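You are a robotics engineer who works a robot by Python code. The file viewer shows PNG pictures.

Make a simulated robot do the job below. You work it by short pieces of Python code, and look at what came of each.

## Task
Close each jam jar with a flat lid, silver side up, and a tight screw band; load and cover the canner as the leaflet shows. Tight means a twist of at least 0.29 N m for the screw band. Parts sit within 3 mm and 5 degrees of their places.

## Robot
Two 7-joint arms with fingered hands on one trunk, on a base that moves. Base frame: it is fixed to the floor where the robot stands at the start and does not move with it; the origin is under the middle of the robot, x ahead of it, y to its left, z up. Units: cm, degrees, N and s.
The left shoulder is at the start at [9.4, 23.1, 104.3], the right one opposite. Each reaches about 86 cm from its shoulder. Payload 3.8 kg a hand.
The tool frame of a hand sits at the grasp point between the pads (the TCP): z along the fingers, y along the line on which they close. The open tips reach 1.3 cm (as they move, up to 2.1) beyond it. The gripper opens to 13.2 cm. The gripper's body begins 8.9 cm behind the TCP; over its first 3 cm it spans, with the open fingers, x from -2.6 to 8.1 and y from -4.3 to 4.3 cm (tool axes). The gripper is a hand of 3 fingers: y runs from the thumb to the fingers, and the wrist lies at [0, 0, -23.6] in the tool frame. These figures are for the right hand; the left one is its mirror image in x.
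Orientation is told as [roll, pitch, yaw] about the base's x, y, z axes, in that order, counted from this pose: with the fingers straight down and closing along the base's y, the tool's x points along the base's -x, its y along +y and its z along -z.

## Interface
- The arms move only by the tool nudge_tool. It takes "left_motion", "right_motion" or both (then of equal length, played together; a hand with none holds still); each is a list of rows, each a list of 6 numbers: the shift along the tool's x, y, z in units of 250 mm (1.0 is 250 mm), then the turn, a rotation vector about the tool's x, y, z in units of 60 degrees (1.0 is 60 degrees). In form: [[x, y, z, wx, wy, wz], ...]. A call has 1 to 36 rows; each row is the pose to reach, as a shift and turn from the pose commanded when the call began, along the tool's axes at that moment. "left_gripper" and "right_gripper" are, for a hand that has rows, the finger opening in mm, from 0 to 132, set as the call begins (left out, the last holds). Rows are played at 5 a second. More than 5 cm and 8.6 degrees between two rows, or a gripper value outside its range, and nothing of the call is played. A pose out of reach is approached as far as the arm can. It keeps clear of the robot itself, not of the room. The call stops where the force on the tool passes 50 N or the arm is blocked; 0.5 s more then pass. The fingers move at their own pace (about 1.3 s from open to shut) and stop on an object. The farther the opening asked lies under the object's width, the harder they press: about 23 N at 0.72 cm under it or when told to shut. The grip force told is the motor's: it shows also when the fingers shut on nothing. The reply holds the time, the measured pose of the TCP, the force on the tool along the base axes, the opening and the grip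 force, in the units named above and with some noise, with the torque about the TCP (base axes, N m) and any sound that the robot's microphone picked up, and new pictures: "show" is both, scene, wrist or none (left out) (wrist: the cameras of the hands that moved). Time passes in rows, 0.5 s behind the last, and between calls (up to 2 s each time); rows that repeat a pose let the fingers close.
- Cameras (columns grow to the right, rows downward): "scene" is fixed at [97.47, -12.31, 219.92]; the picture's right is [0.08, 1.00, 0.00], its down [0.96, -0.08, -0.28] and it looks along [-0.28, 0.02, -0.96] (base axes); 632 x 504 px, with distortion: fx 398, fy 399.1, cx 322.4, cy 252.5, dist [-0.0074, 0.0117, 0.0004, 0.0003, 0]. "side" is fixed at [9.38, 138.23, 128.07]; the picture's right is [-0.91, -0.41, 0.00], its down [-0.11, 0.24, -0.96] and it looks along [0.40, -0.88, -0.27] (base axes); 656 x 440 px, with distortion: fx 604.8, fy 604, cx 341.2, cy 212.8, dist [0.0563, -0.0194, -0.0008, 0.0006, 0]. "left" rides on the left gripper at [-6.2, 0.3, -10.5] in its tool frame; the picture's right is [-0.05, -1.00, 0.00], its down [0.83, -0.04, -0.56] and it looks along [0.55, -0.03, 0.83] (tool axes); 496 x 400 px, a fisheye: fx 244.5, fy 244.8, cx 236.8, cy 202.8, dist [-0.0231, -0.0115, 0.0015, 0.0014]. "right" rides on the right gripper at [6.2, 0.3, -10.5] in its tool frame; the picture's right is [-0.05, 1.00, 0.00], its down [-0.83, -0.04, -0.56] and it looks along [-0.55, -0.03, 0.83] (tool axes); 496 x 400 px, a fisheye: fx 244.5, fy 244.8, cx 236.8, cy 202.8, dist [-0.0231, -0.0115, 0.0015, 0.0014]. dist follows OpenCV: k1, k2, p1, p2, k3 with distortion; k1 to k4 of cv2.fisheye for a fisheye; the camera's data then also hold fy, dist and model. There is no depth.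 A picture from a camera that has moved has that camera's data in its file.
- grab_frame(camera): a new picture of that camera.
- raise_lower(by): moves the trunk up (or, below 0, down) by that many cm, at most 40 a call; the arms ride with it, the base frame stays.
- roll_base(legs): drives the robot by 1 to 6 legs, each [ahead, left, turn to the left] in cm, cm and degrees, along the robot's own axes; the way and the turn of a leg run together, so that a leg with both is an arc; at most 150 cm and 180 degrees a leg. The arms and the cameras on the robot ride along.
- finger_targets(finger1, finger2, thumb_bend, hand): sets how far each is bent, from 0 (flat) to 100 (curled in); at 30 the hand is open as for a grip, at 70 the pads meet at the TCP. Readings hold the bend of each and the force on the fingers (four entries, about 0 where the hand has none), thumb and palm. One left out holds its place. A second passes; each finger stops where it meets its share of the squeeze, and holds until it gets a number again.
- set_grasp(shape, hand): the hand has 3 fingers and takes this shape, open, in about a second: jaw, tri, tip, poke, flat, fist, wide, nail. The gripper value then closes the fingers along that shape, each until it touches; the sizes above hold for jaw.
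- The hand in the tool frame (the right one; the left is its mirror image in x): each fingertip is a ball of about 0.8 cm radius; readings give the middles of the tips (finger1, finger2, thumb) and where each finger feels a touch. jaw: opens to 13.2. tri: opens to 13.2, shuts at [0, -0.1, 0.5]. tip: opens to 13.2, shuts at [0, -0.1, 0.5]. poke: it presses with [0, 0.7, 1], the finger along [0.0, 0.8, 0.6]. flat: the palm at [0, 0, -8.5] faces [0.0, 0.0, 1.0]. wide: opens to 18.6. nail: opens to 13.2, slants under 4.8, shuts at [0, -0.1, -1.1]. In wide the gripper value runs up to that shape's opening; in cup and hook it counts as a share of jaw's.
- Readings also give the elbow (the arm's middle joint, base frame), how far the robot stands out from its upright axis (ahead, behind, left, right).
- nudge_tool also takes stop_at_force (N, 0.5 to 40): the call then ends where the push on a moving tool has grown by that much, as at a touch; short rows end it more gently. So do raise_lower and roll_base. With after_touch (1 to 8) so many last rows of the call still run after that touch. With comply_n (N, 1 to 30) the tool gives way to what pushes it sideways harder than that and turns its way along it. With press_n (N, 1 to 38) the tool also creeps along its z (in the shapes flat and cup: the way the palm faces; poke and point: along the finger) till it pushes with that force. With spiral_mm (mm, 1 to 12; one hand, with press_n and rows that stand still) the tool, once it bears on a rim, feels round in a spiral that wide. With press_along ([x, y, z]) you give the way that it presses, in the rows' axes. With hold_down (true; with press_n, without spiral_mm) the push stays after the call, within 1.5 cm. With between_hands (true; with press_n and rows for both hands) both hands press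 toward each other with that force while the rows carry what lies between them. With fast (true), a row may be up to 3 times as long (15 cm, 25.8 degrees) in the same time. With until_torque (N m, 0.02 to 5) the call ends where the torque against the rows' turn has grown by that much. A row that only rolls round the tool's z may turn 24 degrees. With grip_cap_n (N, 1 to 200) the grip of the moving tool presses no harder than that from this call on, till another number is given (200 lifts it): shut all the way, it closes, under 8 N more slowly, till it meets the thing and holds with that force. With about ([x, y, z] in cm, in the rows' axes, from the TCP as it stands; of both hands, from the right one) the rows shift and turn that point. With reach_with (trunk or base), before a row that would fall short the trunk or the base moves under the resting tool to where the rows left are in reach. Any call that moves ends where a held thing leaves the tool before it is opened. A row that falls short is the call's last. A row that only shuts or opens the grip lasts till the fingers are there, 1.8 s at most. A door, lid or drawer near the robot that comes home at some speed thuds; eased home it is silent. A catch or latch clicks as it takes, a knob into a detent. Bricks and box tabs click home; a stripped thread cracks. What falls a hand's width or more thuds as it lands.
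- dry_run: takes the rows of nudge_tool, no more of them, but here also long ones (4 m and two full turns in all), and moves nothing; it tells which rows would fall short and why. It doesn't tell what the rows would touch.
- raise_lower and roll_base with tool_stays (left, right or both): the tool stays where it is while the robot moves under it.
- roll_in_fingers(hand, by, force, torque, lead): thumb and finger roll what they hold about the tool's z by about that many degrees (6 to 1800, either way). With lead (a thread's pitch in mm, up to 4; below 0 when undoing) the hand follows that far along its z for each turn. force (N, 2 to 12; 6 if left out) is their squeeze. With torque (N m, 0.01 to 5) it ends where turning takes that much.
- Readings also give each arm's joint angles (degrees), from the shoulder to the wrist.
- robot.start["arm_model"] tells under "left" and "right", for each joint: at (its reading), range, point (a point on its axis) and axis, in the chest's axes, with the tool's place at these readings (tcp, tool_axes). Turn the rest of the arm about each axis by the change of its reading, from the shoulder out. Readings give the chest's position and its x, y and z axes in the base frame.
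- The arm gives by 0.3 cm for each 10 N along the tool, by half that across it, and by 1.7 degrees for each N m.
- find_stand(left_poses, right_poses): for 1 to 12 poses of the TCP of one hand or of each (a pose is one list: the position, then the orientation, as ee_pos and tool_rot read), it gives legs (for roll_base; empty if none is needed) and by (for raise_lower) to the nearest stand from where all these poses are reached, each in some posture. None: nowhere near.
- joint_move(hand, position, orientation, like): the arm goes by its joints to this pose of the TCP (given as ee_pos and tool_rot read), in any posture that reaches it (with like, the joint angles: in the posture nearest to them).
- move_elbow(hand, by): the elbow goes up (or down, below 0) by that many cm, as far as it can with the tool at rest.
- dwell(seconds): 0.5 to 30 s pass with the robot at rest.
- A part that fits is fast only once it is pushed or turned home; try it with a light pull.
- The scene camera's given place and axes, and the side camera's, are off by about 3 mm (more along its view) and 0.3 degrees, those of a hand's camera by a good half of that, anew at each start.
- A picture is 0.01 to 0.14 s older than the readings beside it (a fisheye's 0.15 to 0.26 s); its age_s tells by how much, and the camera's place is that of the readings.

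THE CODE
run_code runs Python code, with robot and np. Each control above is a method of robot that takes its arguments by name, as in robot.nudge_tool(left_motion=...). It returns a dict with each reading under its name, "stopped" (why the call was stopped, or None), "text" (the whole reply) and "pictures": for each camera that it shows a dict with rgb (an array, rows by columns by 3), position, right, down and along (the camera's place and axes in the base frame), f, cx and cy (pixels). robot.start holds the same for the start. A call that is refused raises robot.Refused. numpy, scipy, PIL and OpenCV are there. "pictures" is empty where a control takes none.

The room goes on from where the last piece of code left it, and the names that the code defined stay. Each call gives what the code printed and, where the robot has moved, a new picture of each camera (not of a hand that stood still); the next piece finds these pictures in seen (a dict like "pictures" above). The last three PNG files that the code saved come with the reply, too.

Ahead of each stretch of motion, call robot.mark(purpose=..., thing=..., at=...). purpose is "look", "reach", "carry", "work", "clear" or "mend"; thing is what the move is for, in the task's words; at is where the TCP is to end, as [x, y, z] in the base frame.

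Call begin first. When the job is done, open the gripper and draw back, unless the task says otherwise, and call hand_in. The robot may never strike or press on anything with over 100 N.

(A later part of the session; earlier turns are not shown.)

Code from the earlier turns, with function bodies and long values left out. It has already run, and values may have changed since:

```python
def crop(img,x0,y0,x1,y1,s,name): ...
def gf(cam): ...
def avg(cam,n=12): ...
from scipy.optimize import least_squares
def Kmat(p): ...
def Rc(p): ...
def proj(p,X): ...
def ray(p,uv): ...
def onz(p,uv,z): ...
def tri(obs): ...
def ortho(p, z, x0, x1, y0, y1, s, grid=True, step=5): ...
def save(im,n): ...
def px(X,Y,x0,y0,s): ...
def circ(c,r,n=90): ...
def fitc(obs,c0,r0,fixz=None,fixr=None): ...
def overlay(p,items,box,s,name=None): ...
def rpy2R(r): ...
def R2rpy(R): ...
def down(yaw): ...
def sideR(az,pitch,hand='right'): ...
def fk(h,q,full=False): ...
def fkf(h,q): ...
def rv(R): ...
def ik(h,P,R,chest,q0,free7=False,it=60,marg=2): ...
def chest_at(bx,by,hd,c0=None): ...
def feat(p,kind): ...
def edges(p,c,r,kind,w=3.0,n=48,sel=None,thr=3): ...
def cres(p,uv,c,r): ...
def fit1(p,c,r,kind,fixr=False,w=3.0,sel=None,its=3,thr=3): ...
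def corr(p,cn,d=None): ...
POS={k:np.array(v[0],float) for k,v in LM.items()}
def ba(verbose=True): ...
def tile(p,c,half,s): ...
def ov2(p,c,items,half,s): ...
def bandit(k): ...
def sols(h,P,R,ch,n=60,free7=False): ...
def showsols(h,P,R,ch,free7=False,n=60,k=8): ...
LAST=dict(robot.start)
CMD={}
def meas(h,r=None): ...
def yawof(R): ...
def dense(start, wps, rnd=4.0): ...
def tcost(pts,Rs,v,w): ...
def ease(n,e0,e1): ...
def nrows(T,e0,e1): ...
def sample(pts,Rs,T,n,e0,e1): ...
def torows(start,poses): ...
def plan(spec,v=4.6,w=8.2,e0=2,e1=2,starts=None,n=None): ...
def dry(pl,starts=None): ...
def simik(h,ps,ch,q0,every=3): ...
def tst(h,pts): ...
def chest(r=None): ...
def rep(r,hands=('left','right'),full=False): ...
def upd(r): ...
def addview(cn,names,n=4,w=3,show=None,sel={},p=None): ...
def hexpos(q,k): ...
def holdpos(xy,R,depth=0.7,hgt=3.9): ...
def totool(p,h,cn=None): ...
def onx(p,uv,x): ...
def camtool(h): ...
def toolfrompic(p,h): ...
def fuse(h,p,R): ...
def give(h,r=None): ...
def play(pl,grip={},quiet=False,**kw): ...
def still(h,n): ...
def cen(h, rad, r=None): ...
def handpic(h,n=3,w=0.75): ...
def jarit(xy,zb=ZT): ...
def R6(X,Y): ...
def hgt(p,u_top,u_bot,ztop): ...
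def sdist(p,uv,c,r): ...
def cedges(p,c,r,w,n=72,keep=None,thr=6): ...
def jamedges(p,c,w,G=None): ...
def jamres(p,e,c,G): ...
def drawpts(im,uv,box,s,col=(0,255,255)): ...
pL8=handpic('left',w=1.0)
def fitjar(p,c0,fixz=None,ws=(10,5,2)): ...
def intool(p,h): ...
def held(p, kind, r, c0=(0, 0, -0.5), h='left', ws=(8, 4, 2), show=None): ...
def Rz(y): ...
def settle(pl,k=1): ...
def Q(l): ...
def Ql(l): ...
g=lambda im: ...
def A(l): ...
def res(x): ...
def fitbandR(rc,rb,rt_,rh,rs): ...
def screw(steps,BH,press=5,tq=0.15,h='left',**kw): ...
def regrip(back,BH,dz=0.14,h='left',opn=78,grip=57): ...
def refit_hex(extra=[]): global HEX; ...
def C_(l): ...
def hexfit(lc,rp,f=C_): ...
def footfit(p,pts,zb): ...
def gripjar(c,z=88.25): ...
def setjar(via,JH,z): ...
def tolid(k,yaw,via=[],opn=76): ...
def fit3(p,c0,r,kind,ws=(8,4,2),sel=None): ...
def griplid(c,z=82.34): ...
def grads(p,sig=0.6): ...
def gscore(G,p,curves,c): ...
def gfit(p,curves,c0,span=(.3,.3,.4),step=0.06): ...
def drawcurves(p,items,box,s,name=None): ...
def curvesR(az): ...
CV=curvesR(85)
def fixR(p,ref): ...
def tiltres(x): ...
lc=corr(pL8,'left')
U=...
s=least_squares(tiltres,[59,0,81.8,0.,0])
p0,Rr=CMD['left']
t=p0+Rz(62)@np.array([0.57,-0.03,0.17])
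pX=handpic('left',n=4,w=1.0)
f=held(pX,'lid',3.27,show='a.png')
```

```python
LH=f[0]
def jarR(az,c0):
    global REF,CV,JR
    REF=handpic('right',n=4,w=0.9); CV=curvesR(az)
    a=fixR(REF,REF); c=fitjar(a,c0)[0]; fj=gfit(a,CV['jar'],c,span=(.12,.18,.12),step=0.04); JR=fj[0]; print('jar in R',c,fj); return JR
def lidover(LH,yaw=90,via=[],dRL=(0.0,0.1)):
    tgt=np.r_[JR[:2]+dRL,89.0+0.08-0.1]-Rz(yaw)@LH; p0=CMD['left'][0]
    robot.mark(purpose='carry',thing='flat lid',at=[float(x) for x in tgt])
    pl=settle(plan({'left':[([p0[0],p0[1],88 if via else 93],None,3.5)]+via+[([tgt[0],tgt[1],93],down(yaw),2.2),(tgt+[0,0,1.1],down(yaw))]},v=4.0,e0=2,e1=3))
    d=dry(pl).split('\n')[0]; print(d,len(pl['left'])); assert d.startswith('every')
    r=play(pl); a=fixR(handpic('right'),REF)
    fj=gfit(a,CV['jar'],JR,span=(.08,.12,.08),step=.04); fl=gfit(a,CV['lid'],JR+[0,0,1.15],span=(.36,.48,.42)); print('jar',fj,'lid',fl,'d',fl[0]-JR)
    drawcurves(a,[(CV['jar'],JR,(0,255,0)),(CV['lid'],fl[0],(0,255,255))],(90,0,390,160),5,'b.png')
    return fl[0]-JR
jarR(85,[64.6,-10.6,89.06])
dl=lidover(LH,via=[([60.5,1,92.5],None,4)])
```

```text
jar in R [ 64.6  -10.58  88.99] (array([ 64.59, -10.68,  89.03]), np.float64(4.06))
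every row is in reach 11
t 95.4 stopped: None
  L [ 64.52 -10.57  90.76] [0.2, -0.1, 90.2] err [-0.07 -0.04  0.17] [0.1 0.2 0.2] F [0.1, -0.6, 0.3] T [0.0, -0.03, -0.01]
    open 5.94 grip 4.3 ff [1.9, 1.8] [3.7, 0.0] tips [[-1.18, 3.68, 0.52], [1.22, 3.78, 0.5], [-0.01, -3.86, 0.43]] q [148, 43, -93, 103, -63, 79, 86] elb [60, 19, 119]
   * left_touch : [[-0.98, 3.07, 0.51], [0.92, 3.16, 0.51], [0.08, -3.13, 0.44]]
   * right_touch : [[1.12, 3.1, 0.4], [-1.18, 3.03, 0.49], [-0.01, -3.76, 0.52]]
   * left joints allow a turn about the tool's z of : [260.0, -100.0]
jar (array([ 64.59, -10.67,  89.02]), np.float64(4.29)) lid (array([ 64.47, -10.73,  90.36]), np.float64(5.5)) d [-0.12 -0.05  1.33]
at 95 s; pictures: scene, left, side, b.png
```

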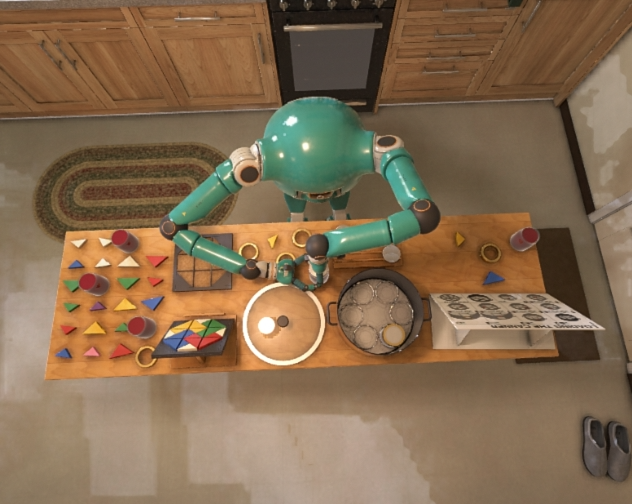

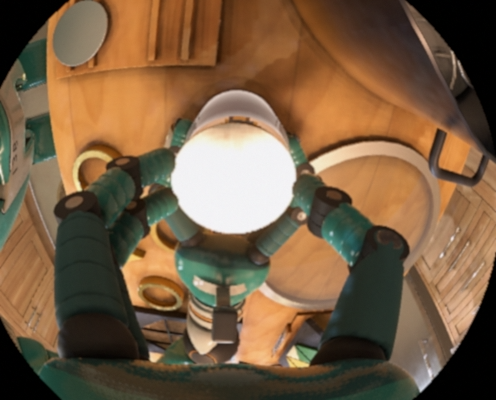

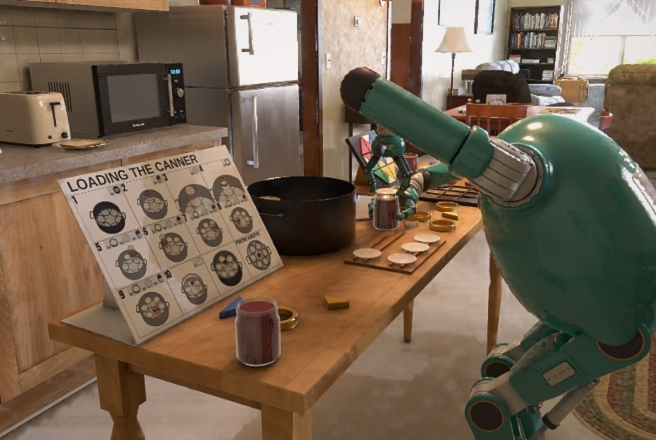

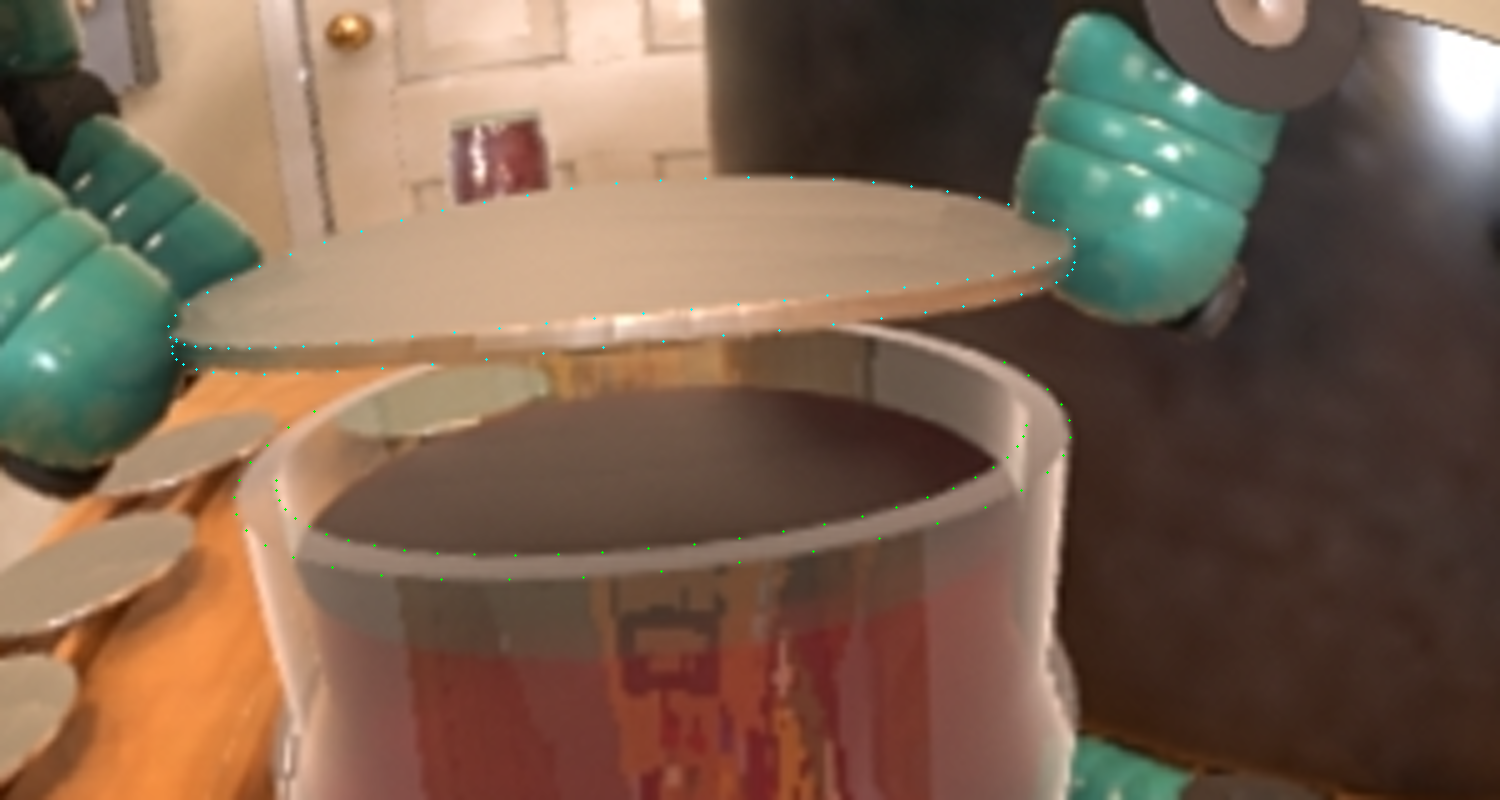

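```python
def lidset(d):
    p0,Rr=CMD['left']
    pl=settle(plan({'left':[(p0+[d[0],d[1],d[2]*0.45],None,0.3),(p0+d,Rr)]},v=0.55,e0=0,e1=1))
    r=play(pl); a=fixR(handpic('right'),REF)
    fl=gfit(a,CV['lid'],JR+[0,0,0.05],span=(.24,.3,.18)); print('lid',fl,'d',fl[0]-JR)
    drawcurves(a,[(CV['jar'],JR,(0,255,0)),(CV['lid'],fl[0],(0,255,255))],(90,0,390,160),5,'b.png'); return fl[0]-JR
dl=lidset(np.array([0.15,0.10,-1.2]))
```

```text
t 96.2 stopped: None
  L [ 64.75 -10.46  89.49] [0.0, -0.1, 90.2] err [ 0.02 -0.02  0.07] [ 0.1 -0.   0.2] F [-0.1, -0.8, 2.3] T [0.01, 0.01, -0.03]
    open 5.92 grip 3.7 ff [2.3, 1.9] [3.4, 0.0] tips [[-1.2, 3.86, 0.45], [1.22, 3.78, 0.5], [-0.01, -3.86, 0.43]] q [146, 43, -94, 104, -64, 78, 86] elb [60, 18, 118]
   * left_touch : [[-0.98, 3.12, 0.48], [0.86, 3.18, 0.53], [0.14, -3.31, 0.41]]
   * right_touch : [[1.19, 3.09, 0.44], [-1.24, 3.12, 0.47], [0.07, -3.81, 0.48]]
   * left joints allow a turn about the tool's z of : [260.0, -100.0]
lid (array([ 64.66, -10.61,  89.  ]), np.float64(6.13)) d [ 0.06  0.07 -0.03]
at 96 s; pictures: scene, left, side, b.png
```

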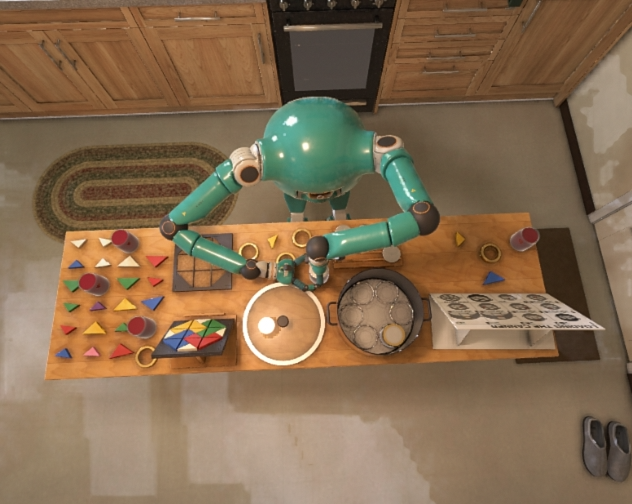

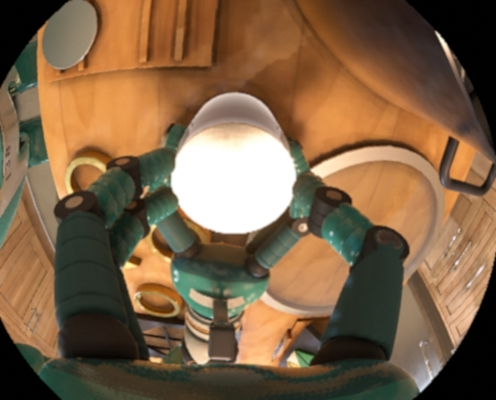

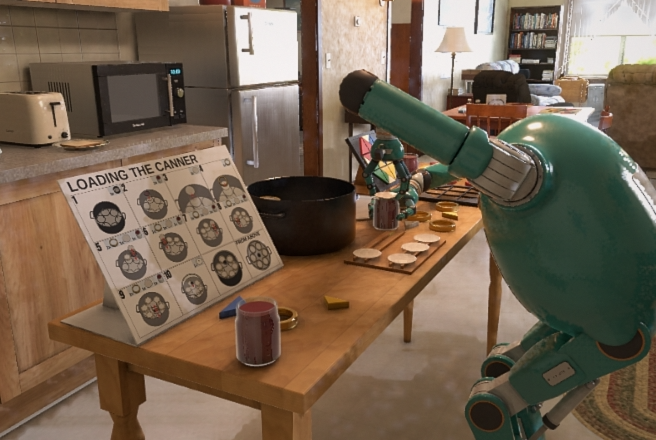

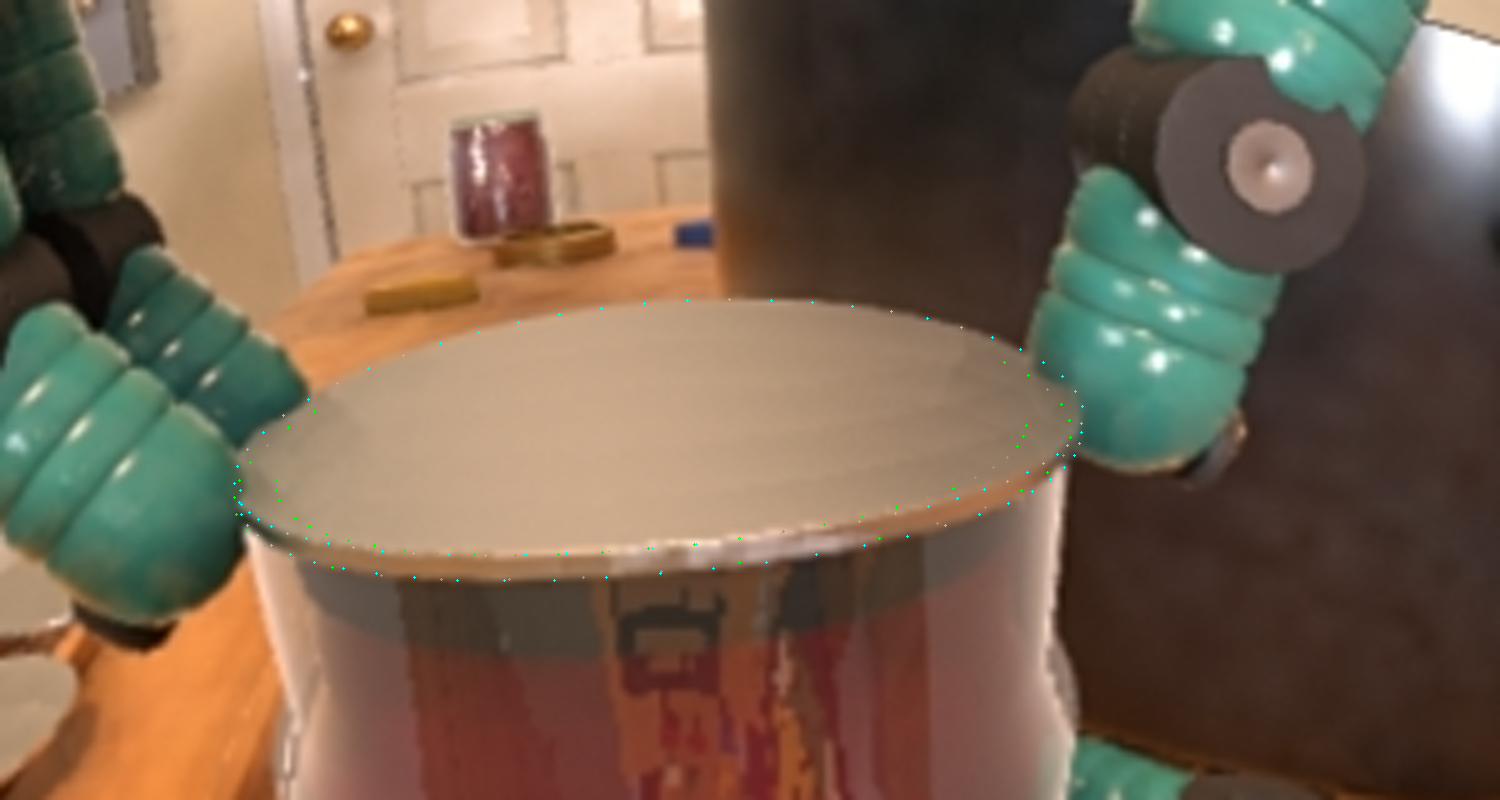

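```python
def toband(k,yaw,via):
    robot.mark(purpose='clear',thing='flat lid',at=[float(x) for x in CMD['left'][0]])
    r=play({'left':still('left',1)},grip={'left':82},quiet=True,grip_cap_n=200)
    c=POS[k]; p0=CMD['left'][0]
    robot.mark(purpose='reach',thing='screw band',at=[float(c[0]),float(c[1]),81.65])
    pl=settle(plan({'left':[([p0[0],p0[1],93],None,2.5)]+via+[([c[0],c[1],90],None,3.5),([c[0],c[1],84.2],down(yaw))]}))
    d=dry(pl).split('\n')[0]; print(d,len(pl['left'])); assert d.startswith('every')
    r=play(pl)
    a=fixR(handpic('right'),REF); fl=gfit(a,CV['lid'],JR+[0,0,0.02],span=(.24,.3,.12)); print('lid on jar',fl[0]-JR)
    global LR; LR=fl[0]
    p=handpic('left'); f=fit3(corr(p,'left'),c,2.72,'hole'); print('band',f,c,'rel',f[0]-p['tool'][0]); return f[0]-p['tool'][0]
def gripband(rel):
    p0,Rr=CMD['left']; t=p0+rel; t[2]=81.66
    t[:2]-=(Rz(yawof(Rr))@np.array([-0.02,0.08,0]))[:2]
    r=play(plan({'left':[(t,Rr)]},v=1.5,e0=0,e1=1),quiet=True); print('down',LAST['left_ee_pos'],LAST['left_wrist_force'],LAST['left_finger forces'])
    r=play({'left':still('left',1)},grip={'left':57})
    p=handpic('left',w=1.0); f=held(p,'hole',2.72,c0=(0,0,0),show='a.png'); print('band in hand',f); return f[0]
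rel=toband('B2',110,[([60,8,92.5],None,8)])
```

```text
every row is in reach 19
t 101.4 stopped: None
  L [61.52 52.63 84.21] [0.3, 0.2, 109.8] err [-0.04  0.03  0.01] [-0.3  0.2 -0.2] F [-0.1, -0.1, -0.2] T [0.01, -0.02, 0.03]
    open 7.96 grip 0.1 ff [0.1, 0.0] [0.1, 0.0] tips [[-1.11, 4.89, 0.46], [1.26, 4.94, 0.56], [0.04, -4.99, 0.38]] q [133, 120, -108, 89, -78, 86, 14] elb [32, 47, 109]
   * right_touch : [[1.04, 3.08, 0.54], [-1.23, 3.14, 0.58], [-0.07, -3.85, 0.5]]
   * left joints allow a turn about the tool's z of : [180.0, -150.0]
lid on jar [ 0.08 -0.01 -0.  ]
band (array([61.66, 52.66, 81.62]), 72, 0.1) [61.56 52.6  81.47] rel [ 0.14  0.09 -2.58]
at 101 s; pictures: scene, left, side
```

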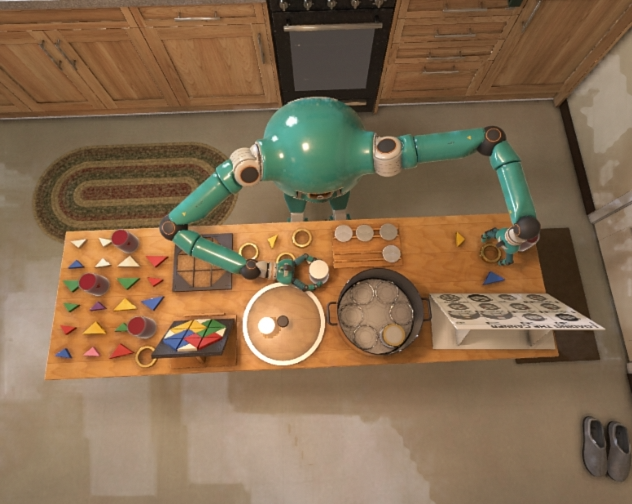

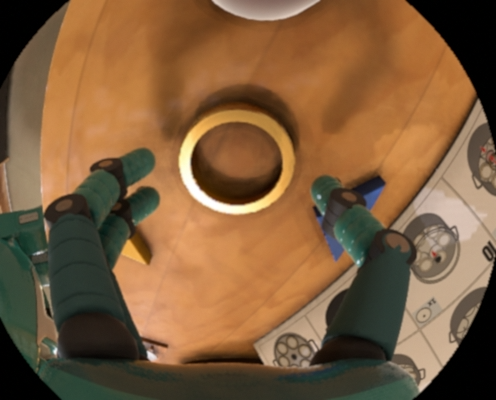

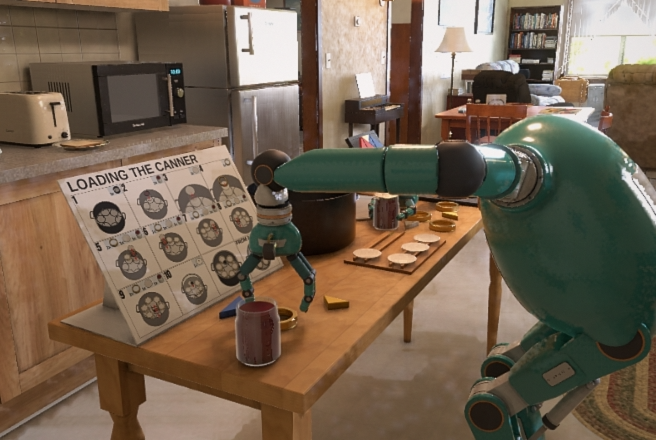

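```python
def bandcheck(yaw,gap0=0.45):
    a=fixR(handpic('right'),REF); fb=gfit(a,CV['band'],JR+[0,0,0.16+1.6+gap0],span=(.36,.36,.42)); b=fb[0]; gap=b[2]-1.6-JR[2]-0.16
    p=handpic('left',w=1.0); q=intool(p,'left'); f=held(p,'hole',2.72,c0=(0,0,0))[0]
    cv=[(0,3.24,125,235,1)]; fl=gfit(q,cv,[f[0],f[1],f[2]-1.66-gap-0.08],span=(.24,.4,0),step=0.04)
    dL=(Rz(yaw)@(f-fl[0]))[:2]
    print('R: band-jar',b-JR,'band-lid',(b-LR)[:2],'gap %.2f'%gap,fb[1],'| L: band-lid',dL,fl[1],'in hand',f)
    drawcurves(a,[(CV['band'],b,(0,255,0))],(90,0,390,160),4,'b.png'); drawcurves(q,[(cv,fl[0],(0,255,0))],(155,85,315,250),5,'a.png')
    return b-JR,dL,f
def bandover(BH,via,yaw=162,dRL=(-0.08,0.1)):
    tgt=np.r_[(JR[:2]+LR[:2])/2+dRL,0]-Rz(yaw)@BH; p0=CMD['left'][0]
    robot.mark(purpose='carry',thing='screw band',at=[float(tgt[0]),float(tgt[1]),90.1])
    pl=settle(plan({'left':[([p0[0],p0[1],88],None,4)]+via+[([tgt[0],tgt[1],93.8],down(yaw),2.0),([tgt[0],tgt[1],91.1],down(yaw))]},e1=3))
    d=dry(pl).split('\n')[0]; print(d,len(pl['left'])); assert d.startswith('every')
    r=play(pl); return bandcheck(yaw)
BH=gripband(rel)
if LAST['left_finger_force']>12 and np.linalg.norm(BH[:2])<0.4:
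    dR,dL,BH=bandover(BH,[([60,6,93],None,8)])
```

```text
down [61.75, 52.7, 81.45] [0.5, -0.1, 0.4] [0.0, 0.1, 0.0, 0.0, 0.0, 0.0]
t 103.4 stopped: None
  L [61.75 52.7  81.49] [0.3, 0.2, 109.9] err [-0.   -0.04 -0.14] [-0.2  0.2 -0.1] F [0.7, -0.1, 0.8] T [0.02, -0.02, 0.02]
    open 6.27 grip 20.8 ff [11.3, 11.1] [22.6, 0.0] tips [[-1.2, 4.15, 0.48], [1.15, 4.07, 0.46], [0.0, -3.9, 0.41]] q [131, 119, -111, 89, -77, 81, 14] elb [33, 47, 109]
   * left_mean force : [-0.03, 0.1, -0.57]
   * left_touch : [[-0.89, 3.73, 0.62], [0.98, 3.68, 0.49], [0.02, -3.3, 0.36]]
   * right_mean force : [0.22, -0.05, -0.2]
   * right_touch : [[1.2, 3.09, 0.53], [-1.2, 3.08, 0.41], [-0.06, -3.83, 0.57]]
   * left joints allow a turn about the tool's z of : [180.0, -150.0]
band in hand (array([0.1 , 0.14, 0.18]), 72, 0.11)
every row is in reach 19
t 107.7 stopped: None
  L [ 64.7  -10.43  91.12] [-0.1, -0.2, 161.7] err [0.01 0.05 0.02] [ 0.2  0.2 -0.3] F [0.7, 0.1, -0.1] T [-0.01, -0.02, 0.01]
    open 6.27 grip 18.9 ff [9.1, 9.1] [18.6, 0.1] tips [[-1.2, 4.15, 0.48], [1.15, 4.07, 0.46], [0.0, -3.9, 0.41]] q [151, 43, -96, 102, -60, 77, 156] elb [59, 18, 120]
   * left_touch : [[-0.93, 3.6, 0.48], [1.06, 3.65, 0.55], [0.05, -3.37, 0.29]]
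   * right_touch : [[1.12, 3.03, 0.52], [-1.22, 3.07, 0.49], [0.0, -3.84, 0.49]]
   * left joints allow a turn about the tool's z of : [330.0, -30.0]
R: band-jar [ 0.14 -0.09  2.11] band-lid [ 0.05 -0.08] gap 0.35 6.13 | L: band-lid [0.16 0.02] 2.02 in hand [0.07 0.11 0.19]
at 108 s; pictures: scene, left, side, b.png, a.png
```

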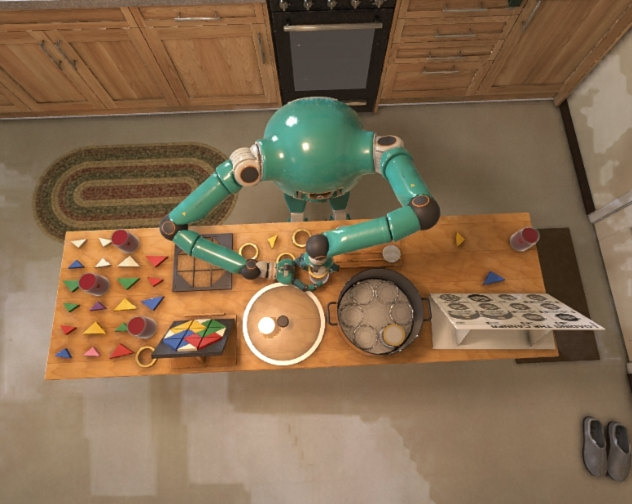

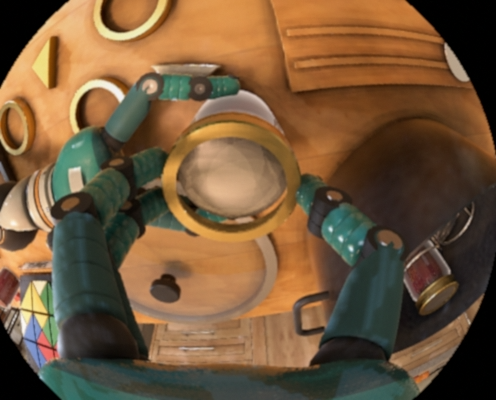

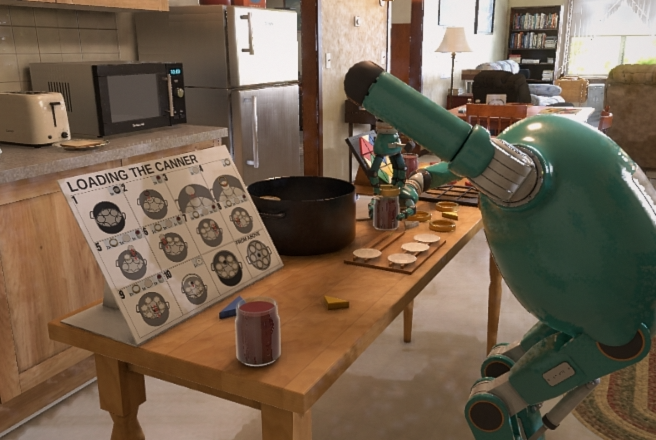

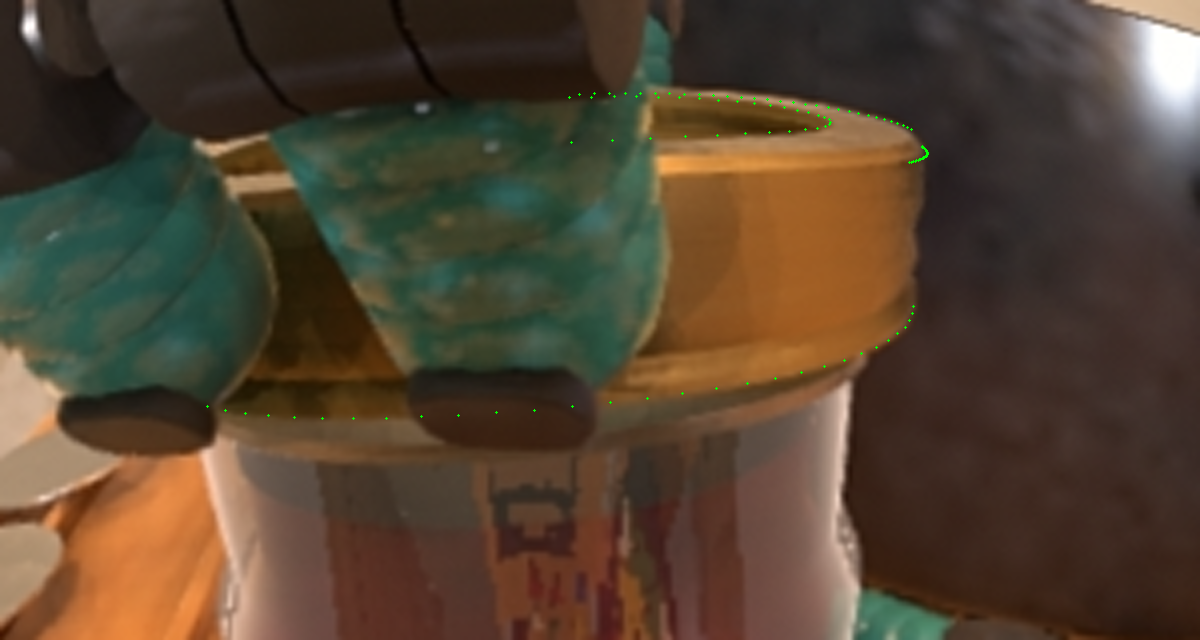

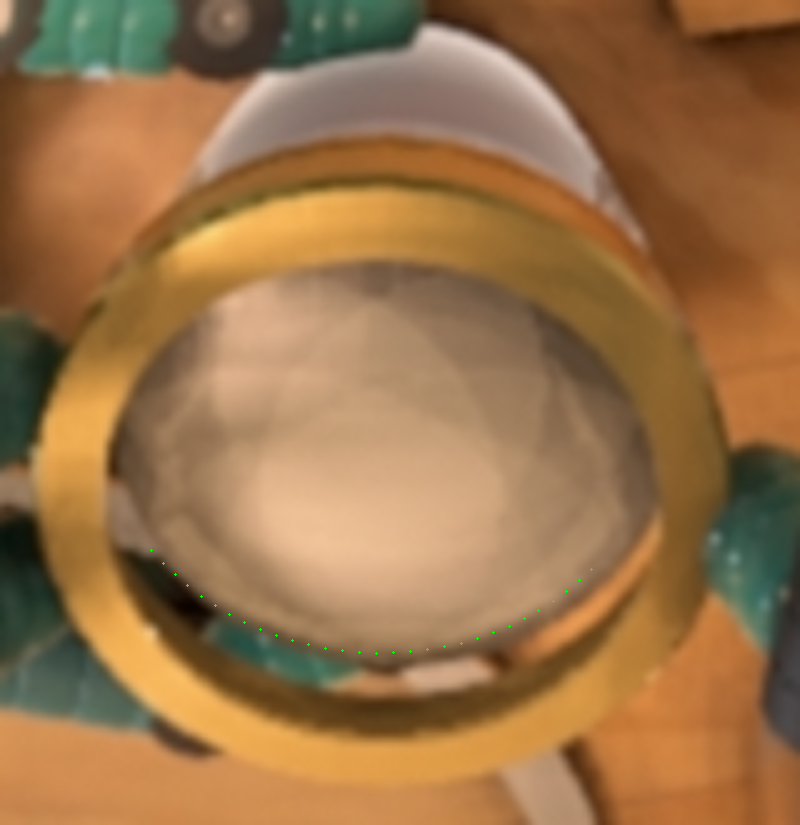

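```python
p=handpic('left',w=1.0); q=intool(p,'left')
e=np.array([px(a,b,155,85,5) for a,b in [(125,520),(210,625),(300,652),(380,660),(520,640),(600,585),(658,512)]])
t=least_squares(lambda y:cres(q,e,np.r_[y,BH[2]-1.6-0.4],3.24),[0,0]); print((Rz(162)[:2,:2]@(BH[:2]-t.x)),t.fun)
def bandset(d):
    p0,Rr=CMD['left']
    r=play({'left':[(p0+[d[0],d[1],-0.1],Rr)]},quiet=True)
    robot.mark(purpose='work',thing='screw band',at=[float(p0[0]),float(p0[1]),89.3])
    r=play({'left':still('left',6)},press_n=5)
    a=fixR(handpic('right'),REF); fb=gfit(a,CV['band'],JR+[0,0,1.3],span=(.24,.3,.6)); print('band-jar',fb[0]-JR,fb[1])
    drawcurves(a,[(CV['band'],fb[0],(0,255,0))],(90,0,390,160),4,'b.png'); return fb[0]-JR
db=bandset([-0.10,0.01])
```

```text
[-0.04 -0.02] [-0.47 -2.01  0.75  1.67 -0.05 -0.1  -1.26]
t 109.7 stopped: None
  L [ 64.61 -10.4   90.51] [-0.3, 0.0, 161.8] err [ 0.01  0.07 -0.51] [ 0.3 -0.1 -0.2] F [-0.6, 0.9, 5.8] T [0.09, -0.01, 0.0]
    open 6.27 grip 18.4 ff [9.3, 9.4] [18.7, 0.0] tips [[-1.2, 4.15, 0.48], [1.15, 4.07, 0.46], [0.0, -3.9, 0.41]] q [150, 43, -97, 103, -61, 76, 156] elb [59, 18, 120]
   * left_mean force : [0.1, 0.16, 2.31]
   * left_touch : [[-0.91, 3.61, 0.51], [1.02, 3.56, 0.49], [0.0, -3.37, 0.45]]
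   * right_mean force : [0.44, -0.13, 0.19]
   * right_touch : [[1.15, 3.08, 0.48], [-1.22, 3.06, 0.46], [0.08, -3.78, 0.51]]
   * left joints allow a turn about the tool's z of : [330.0, -30.0]
band-jar [-0.01 -0.35  1.68] 5.68
at 110 s; pictures: scene, left, side, b.png
```

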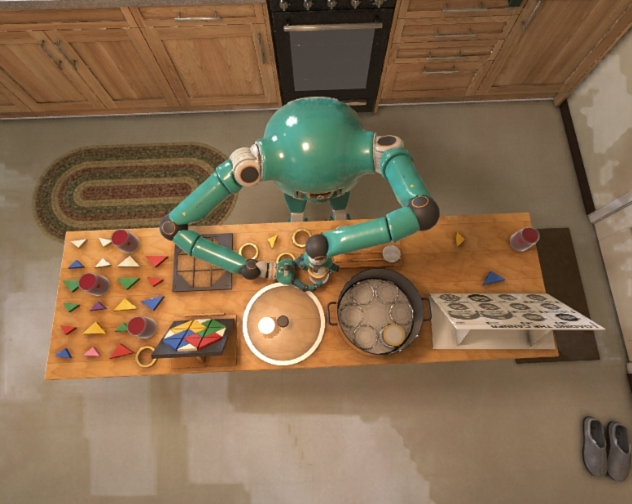

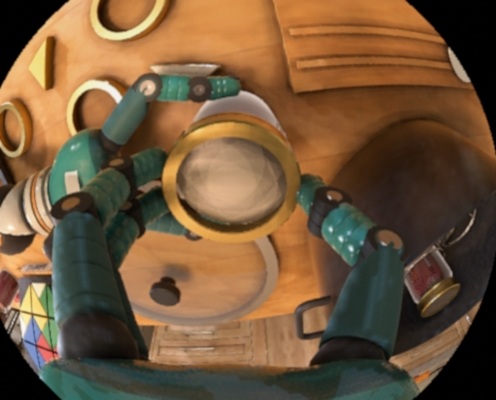

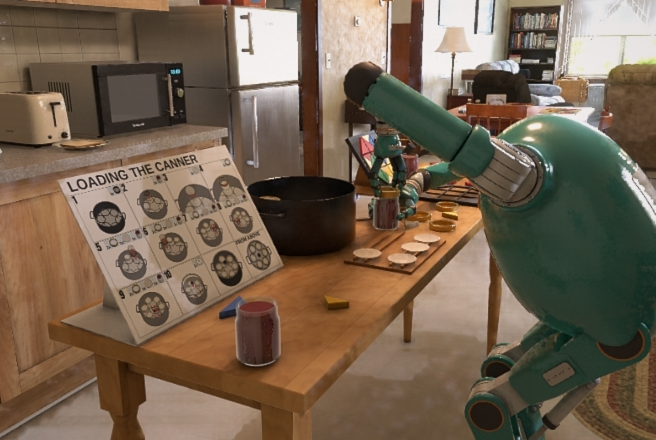

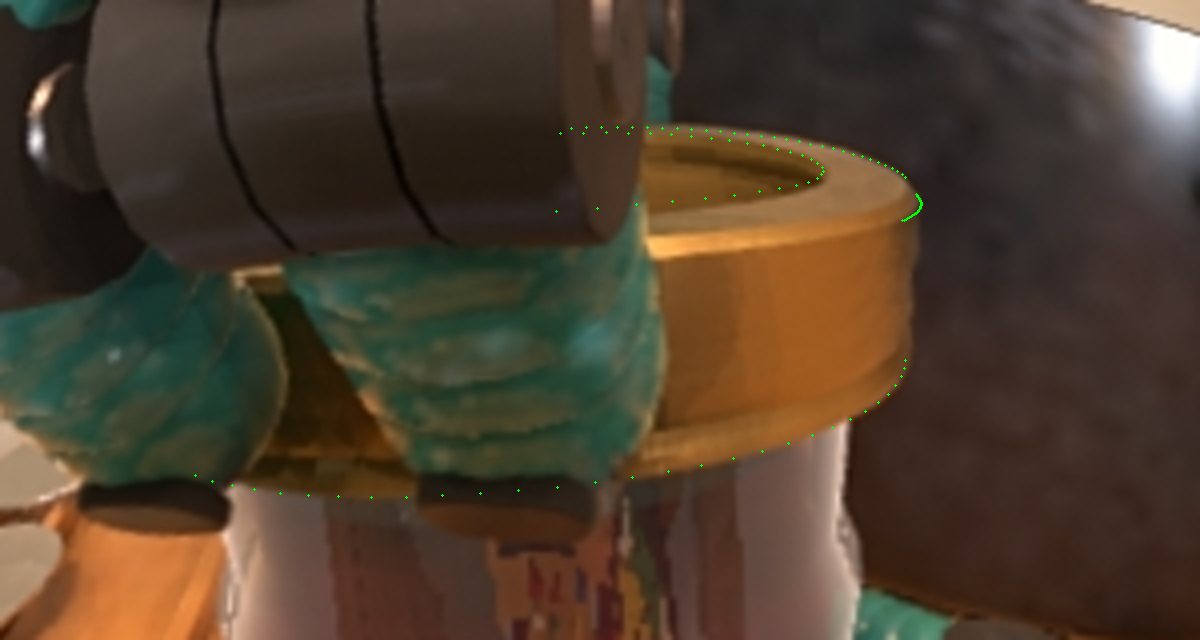

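```python
p=handpic('left',n=8,w=1.0); q=intool(p,'left'); crop(g(p['rgb']),155,85,315,250,8,'a.png')
print(held(p,'hole',2.72,c0=(0,0,0)))
```

```text
(array([0.08, 0.11, 0.24]), 65, 0.2)
at 110 s; pictures: a.png
```

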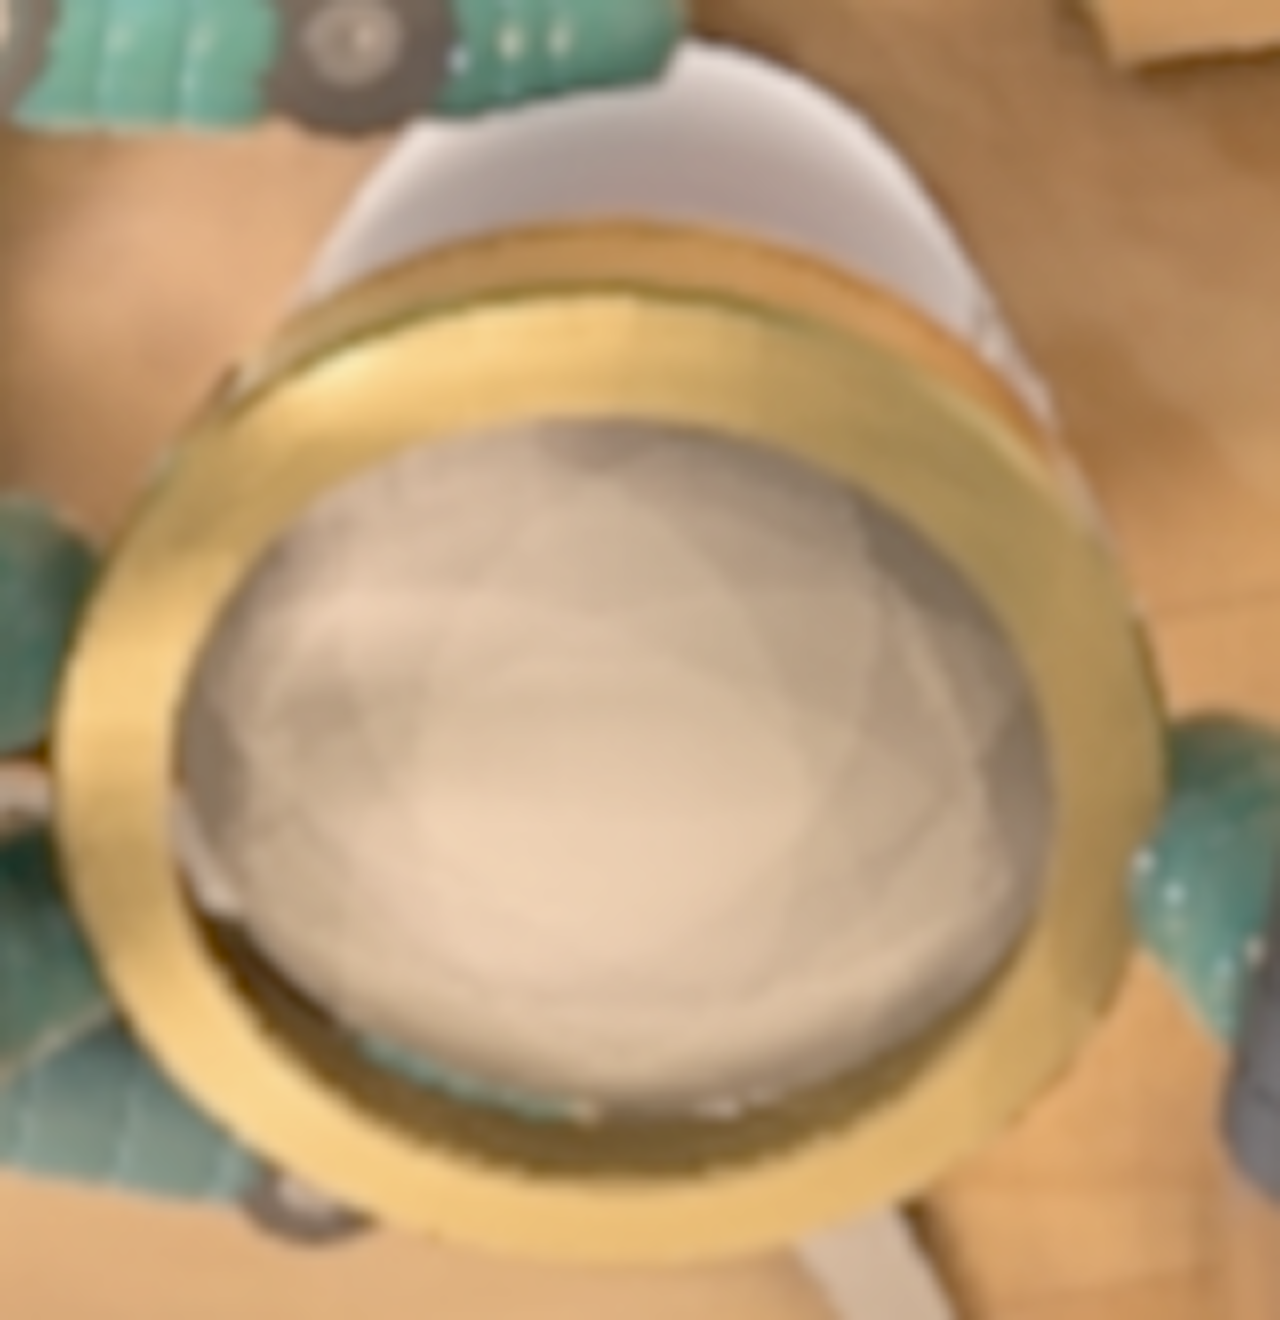

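```python
lide=A([(180,790),(240,910),(360,1030),(480,1082),(600,1103),(730,1097)]); inb=A([(215,930),(360,1055),(470,1102),(590,1122),(730,1113),(850,1065)])
zb=0.2-1.6
t=least_squares(lambda y:cres(q,lide,np.r_[y,zb],3.24),[0,0]); u=least_squares(lambda y:cres(q,inb,np.r_[y,zb],3.37),[0,0])
print(t.x,u.x,Rz(162)[:2,:2]@(u.x-t.x),Rz(162)[:2,:2]@(np.array([0.08,0.11])-t.x))
```

```text
[ 0.01 -0.04] [-0.02  0.1 ] [-0.01 -0.14] [-0.11 -0.12]
at 110 s; pictures: none, as the robot has not moved
```

```python
p0,Rr=CMD['left']
robot.mark(purpose='mend',thing='screw band',at=[float(p0[0]),float(p0[1]+0.14),90.1])
r=play({'left':[(p0+[0,0.02,0.35],Rr),(p0+[0.02,0.14,0.35],Rr)]},quiet=True)
robot.mark(purpose='work',thing='screw band',at=[float(p0[0]),float(p0[1]),89.3])
r=play({'left':still('left',5)},press_n=5)
a=fixR(handpic('right'),REF); fb=gfit(a,CV['band'],JR+[0,0,1.3],span=(.24,.3,.6)); print('band-jar',fb[0]-JR,fb[1])
drawcurves(a,[(CV['band'],fb[0],(0,255,0))],(90,0,390,160),4,'b.png');
```

```text
t 111.8 stopped: None
  L [ 64.63 -10.31  90.03] [0.3, 0.0, 162.2] err [-0.03 -0.04 -0.65] [-0.3  0.1  0.3] F [-1.3, 2.0, 6.2] T [-0.12, 0.01, -0.08]
    open 6.25 grip 19.4 ff [9.4, 8.8] [19.4, 0.0] tips [[-1.2, 4.15, 0.48], [1.15, 4.07, 0.46], [0.0, -3.9, 0.41]] q [150, 44, -97, 104, -61, 75, 157] elb [59, 18, 120]
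   * left_mean force : [-0.13, 0.42, 1.26]
   * left_touch : [[-0.87, 3.61, 0.49], [0.99, 3.64, 0.5], [0.05, -3.42, 0.44]]
   * right_mean force : [0.63, 0.27, -0.12]
   * right_touch : [[1.06, 3.14, 0.48], [-1.18, 3.14, 0.51], [-0.03, -3.71, 0.5]]
   * left joints allow a turn about the tool's z of : [330.0, -30.0]
band-jar [0.04 0.01 1.08] 5.5
at 112 s; pictures: scene, left, side, b.png
```

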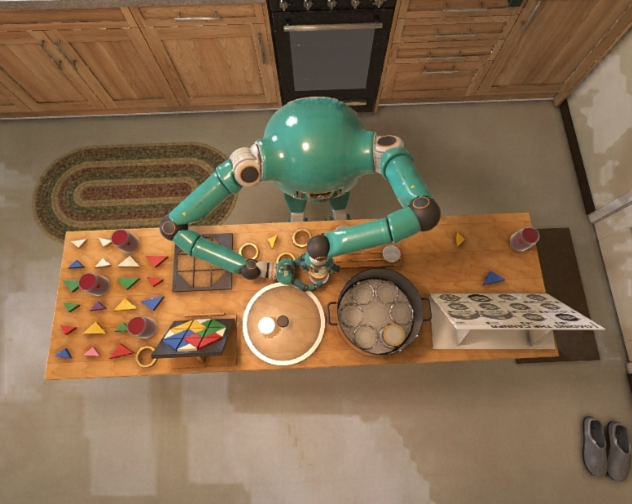

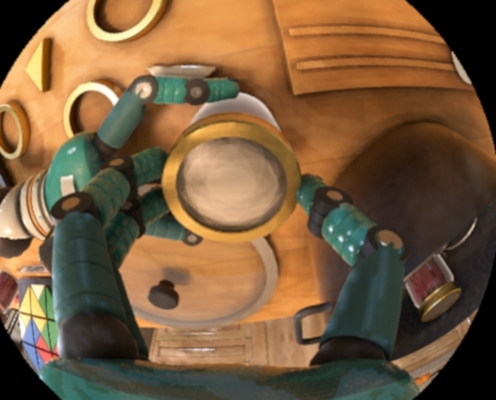

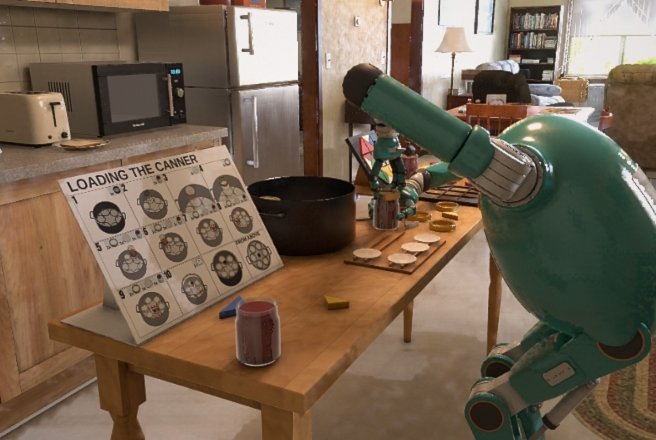

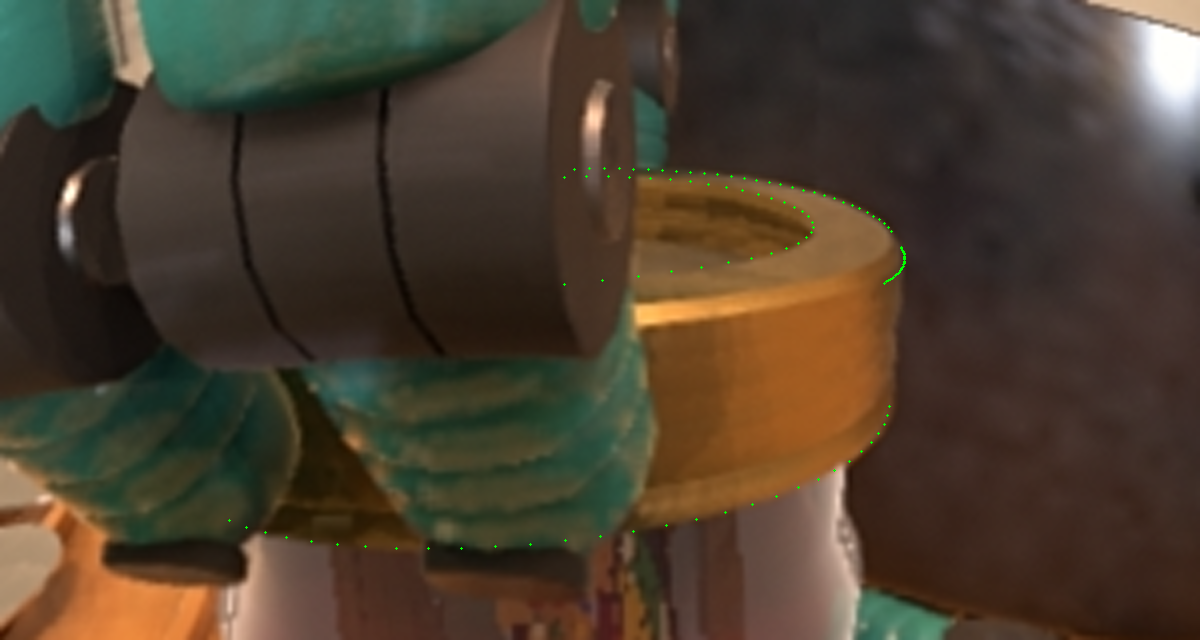

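```python
BH=np.array([0.02,0.10,0.2])
r=screw([8,16]+[20]*14+[12,6],BH,press=5,tq=0.25)
if not r['stopped']:
    r=regrip(185,np.array([0.0,0.07,0]),dz=0.42)
    p=handpic('left',w=1.0); crop(p['rgb'],140,80,330,265,4,'a.png')
    a=fixR(handpic('right'),REF); crop(a['rgb'],90,0,390,200,4,'b.png')
```

```text
turned 321.5
t 116.0 stopped: None
  L [ 64.62 -10.37  89.45] [0.3, 0.1, -159.6] err [ 0.04 -0.04  0.15] [-0.3 -0.2  0.5] F [-1.4, 0.9, 5.1] T [-0.07, -0.03, 0.08]
    open 6.26 grip 17.5 ff [9.1, 9.6] [19.3, 0.0] tips [[-1.2, 4.15, 0.48], [1.15, 4.07, 0.46], [0.0, -3.9, 0.41]] q [122, 38, -62, 104, -82, 102, -156] elb [64, 19, 106]
  R [ 64.92 -10.79  83.52] [1.0, 77.9, -94.6] err [ 0.02 -0.    0.  ] [ 0.   0.  -0.1] F [0.6, -0.7, 0.0] T [-0.01, 0.0, -0.03]
    open 6.26 grip 17.9 ff [9.0, 10.3] [18.2, 0.0] tips [[1.18, 3.62, 0.52], [-1.2, 3.55, 0.51], [-0.02, -4.41, 0.38]] q [64, 74, -48, 124, 141, -22, 15] elb [47, -59, 92]
   * left_touch : [[-0.94, 3.63, 0.47], [0.96, 3.52, 0.51], [0.03, -3.37, 0.41]]
   * right_touch : [[1.1, 3.05, 0.49], [-1.22, 3.13, 0.52], [0.03, -3.82, 0.49]]
   * left joints allow a turn about the tool's z of : [10.0, -350.0]
[]
t 119.7 stopped: None
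  L [ 64.68 -10.42  89.28] [0.1, 0.1, 25.4] err [ 0.04  0.04 -0.02] [0.  0.1 0.5] F [0.0, 0.9, 0.0] T [0.01, 0.03, 0.03]
    open 7.78 grip 0.2 ff [0.0, 0.1] [0.0, 0.0] tips [[-1.19, 4.67, 0.45], [1.19, 4.64, 0.49], [-0.01, -4.83, 0.43]] q [135, 42, -79, 104, -72, 89, 26] elb [62, 19, 113]
   * right_touch : [[1.02, 3.05, 0.46], [-1.28, 3.16, 0.54], [0.01, -3.85, 0.43]]
   * left joints allow a turn about the tool's z of : [200.0, -160.0]
t 120.7 stopped: None
  L [ 64.65 -10.4   89.55] [0.1, 0.1, 25.2] err [ 0.01  0.06 -0.17] [0.  0.1 0.3] F [-0.1, -0.2, 0.5] T [-0.03, 0.0, -0.02]
    open 6.32 grip 22.6 ff [9.7, 9.3] [18.9, 0.1] tips [[-1.23, 3.92, 0.59], [1.16, 3.97, 0.53], [0.01, -4.16, 0.36]] q [135, 43, -78, 104, -72, 89, 26] elb [62, 20, 113]
   * left_mean force : [-0.4, 0.27, 0.06]
   * left_touch : [[-0.98, 3.39, 0.53], [1.0, 3.39, 0.42], [-0.12, -3.6, 0.38]]
   * right_mean force : [0.44, -0.1, 0.25]
   * right_touch : [[1.04, 3.0, 0.52], [-1.26, 3.03, 0.46], [-0.03, -3.78, 0.47]]
   * left joints allow a turn about the tool's z of : [200.0, -160.0]
at 121 s; pictures: scene, left, side, a.png, b.png
```

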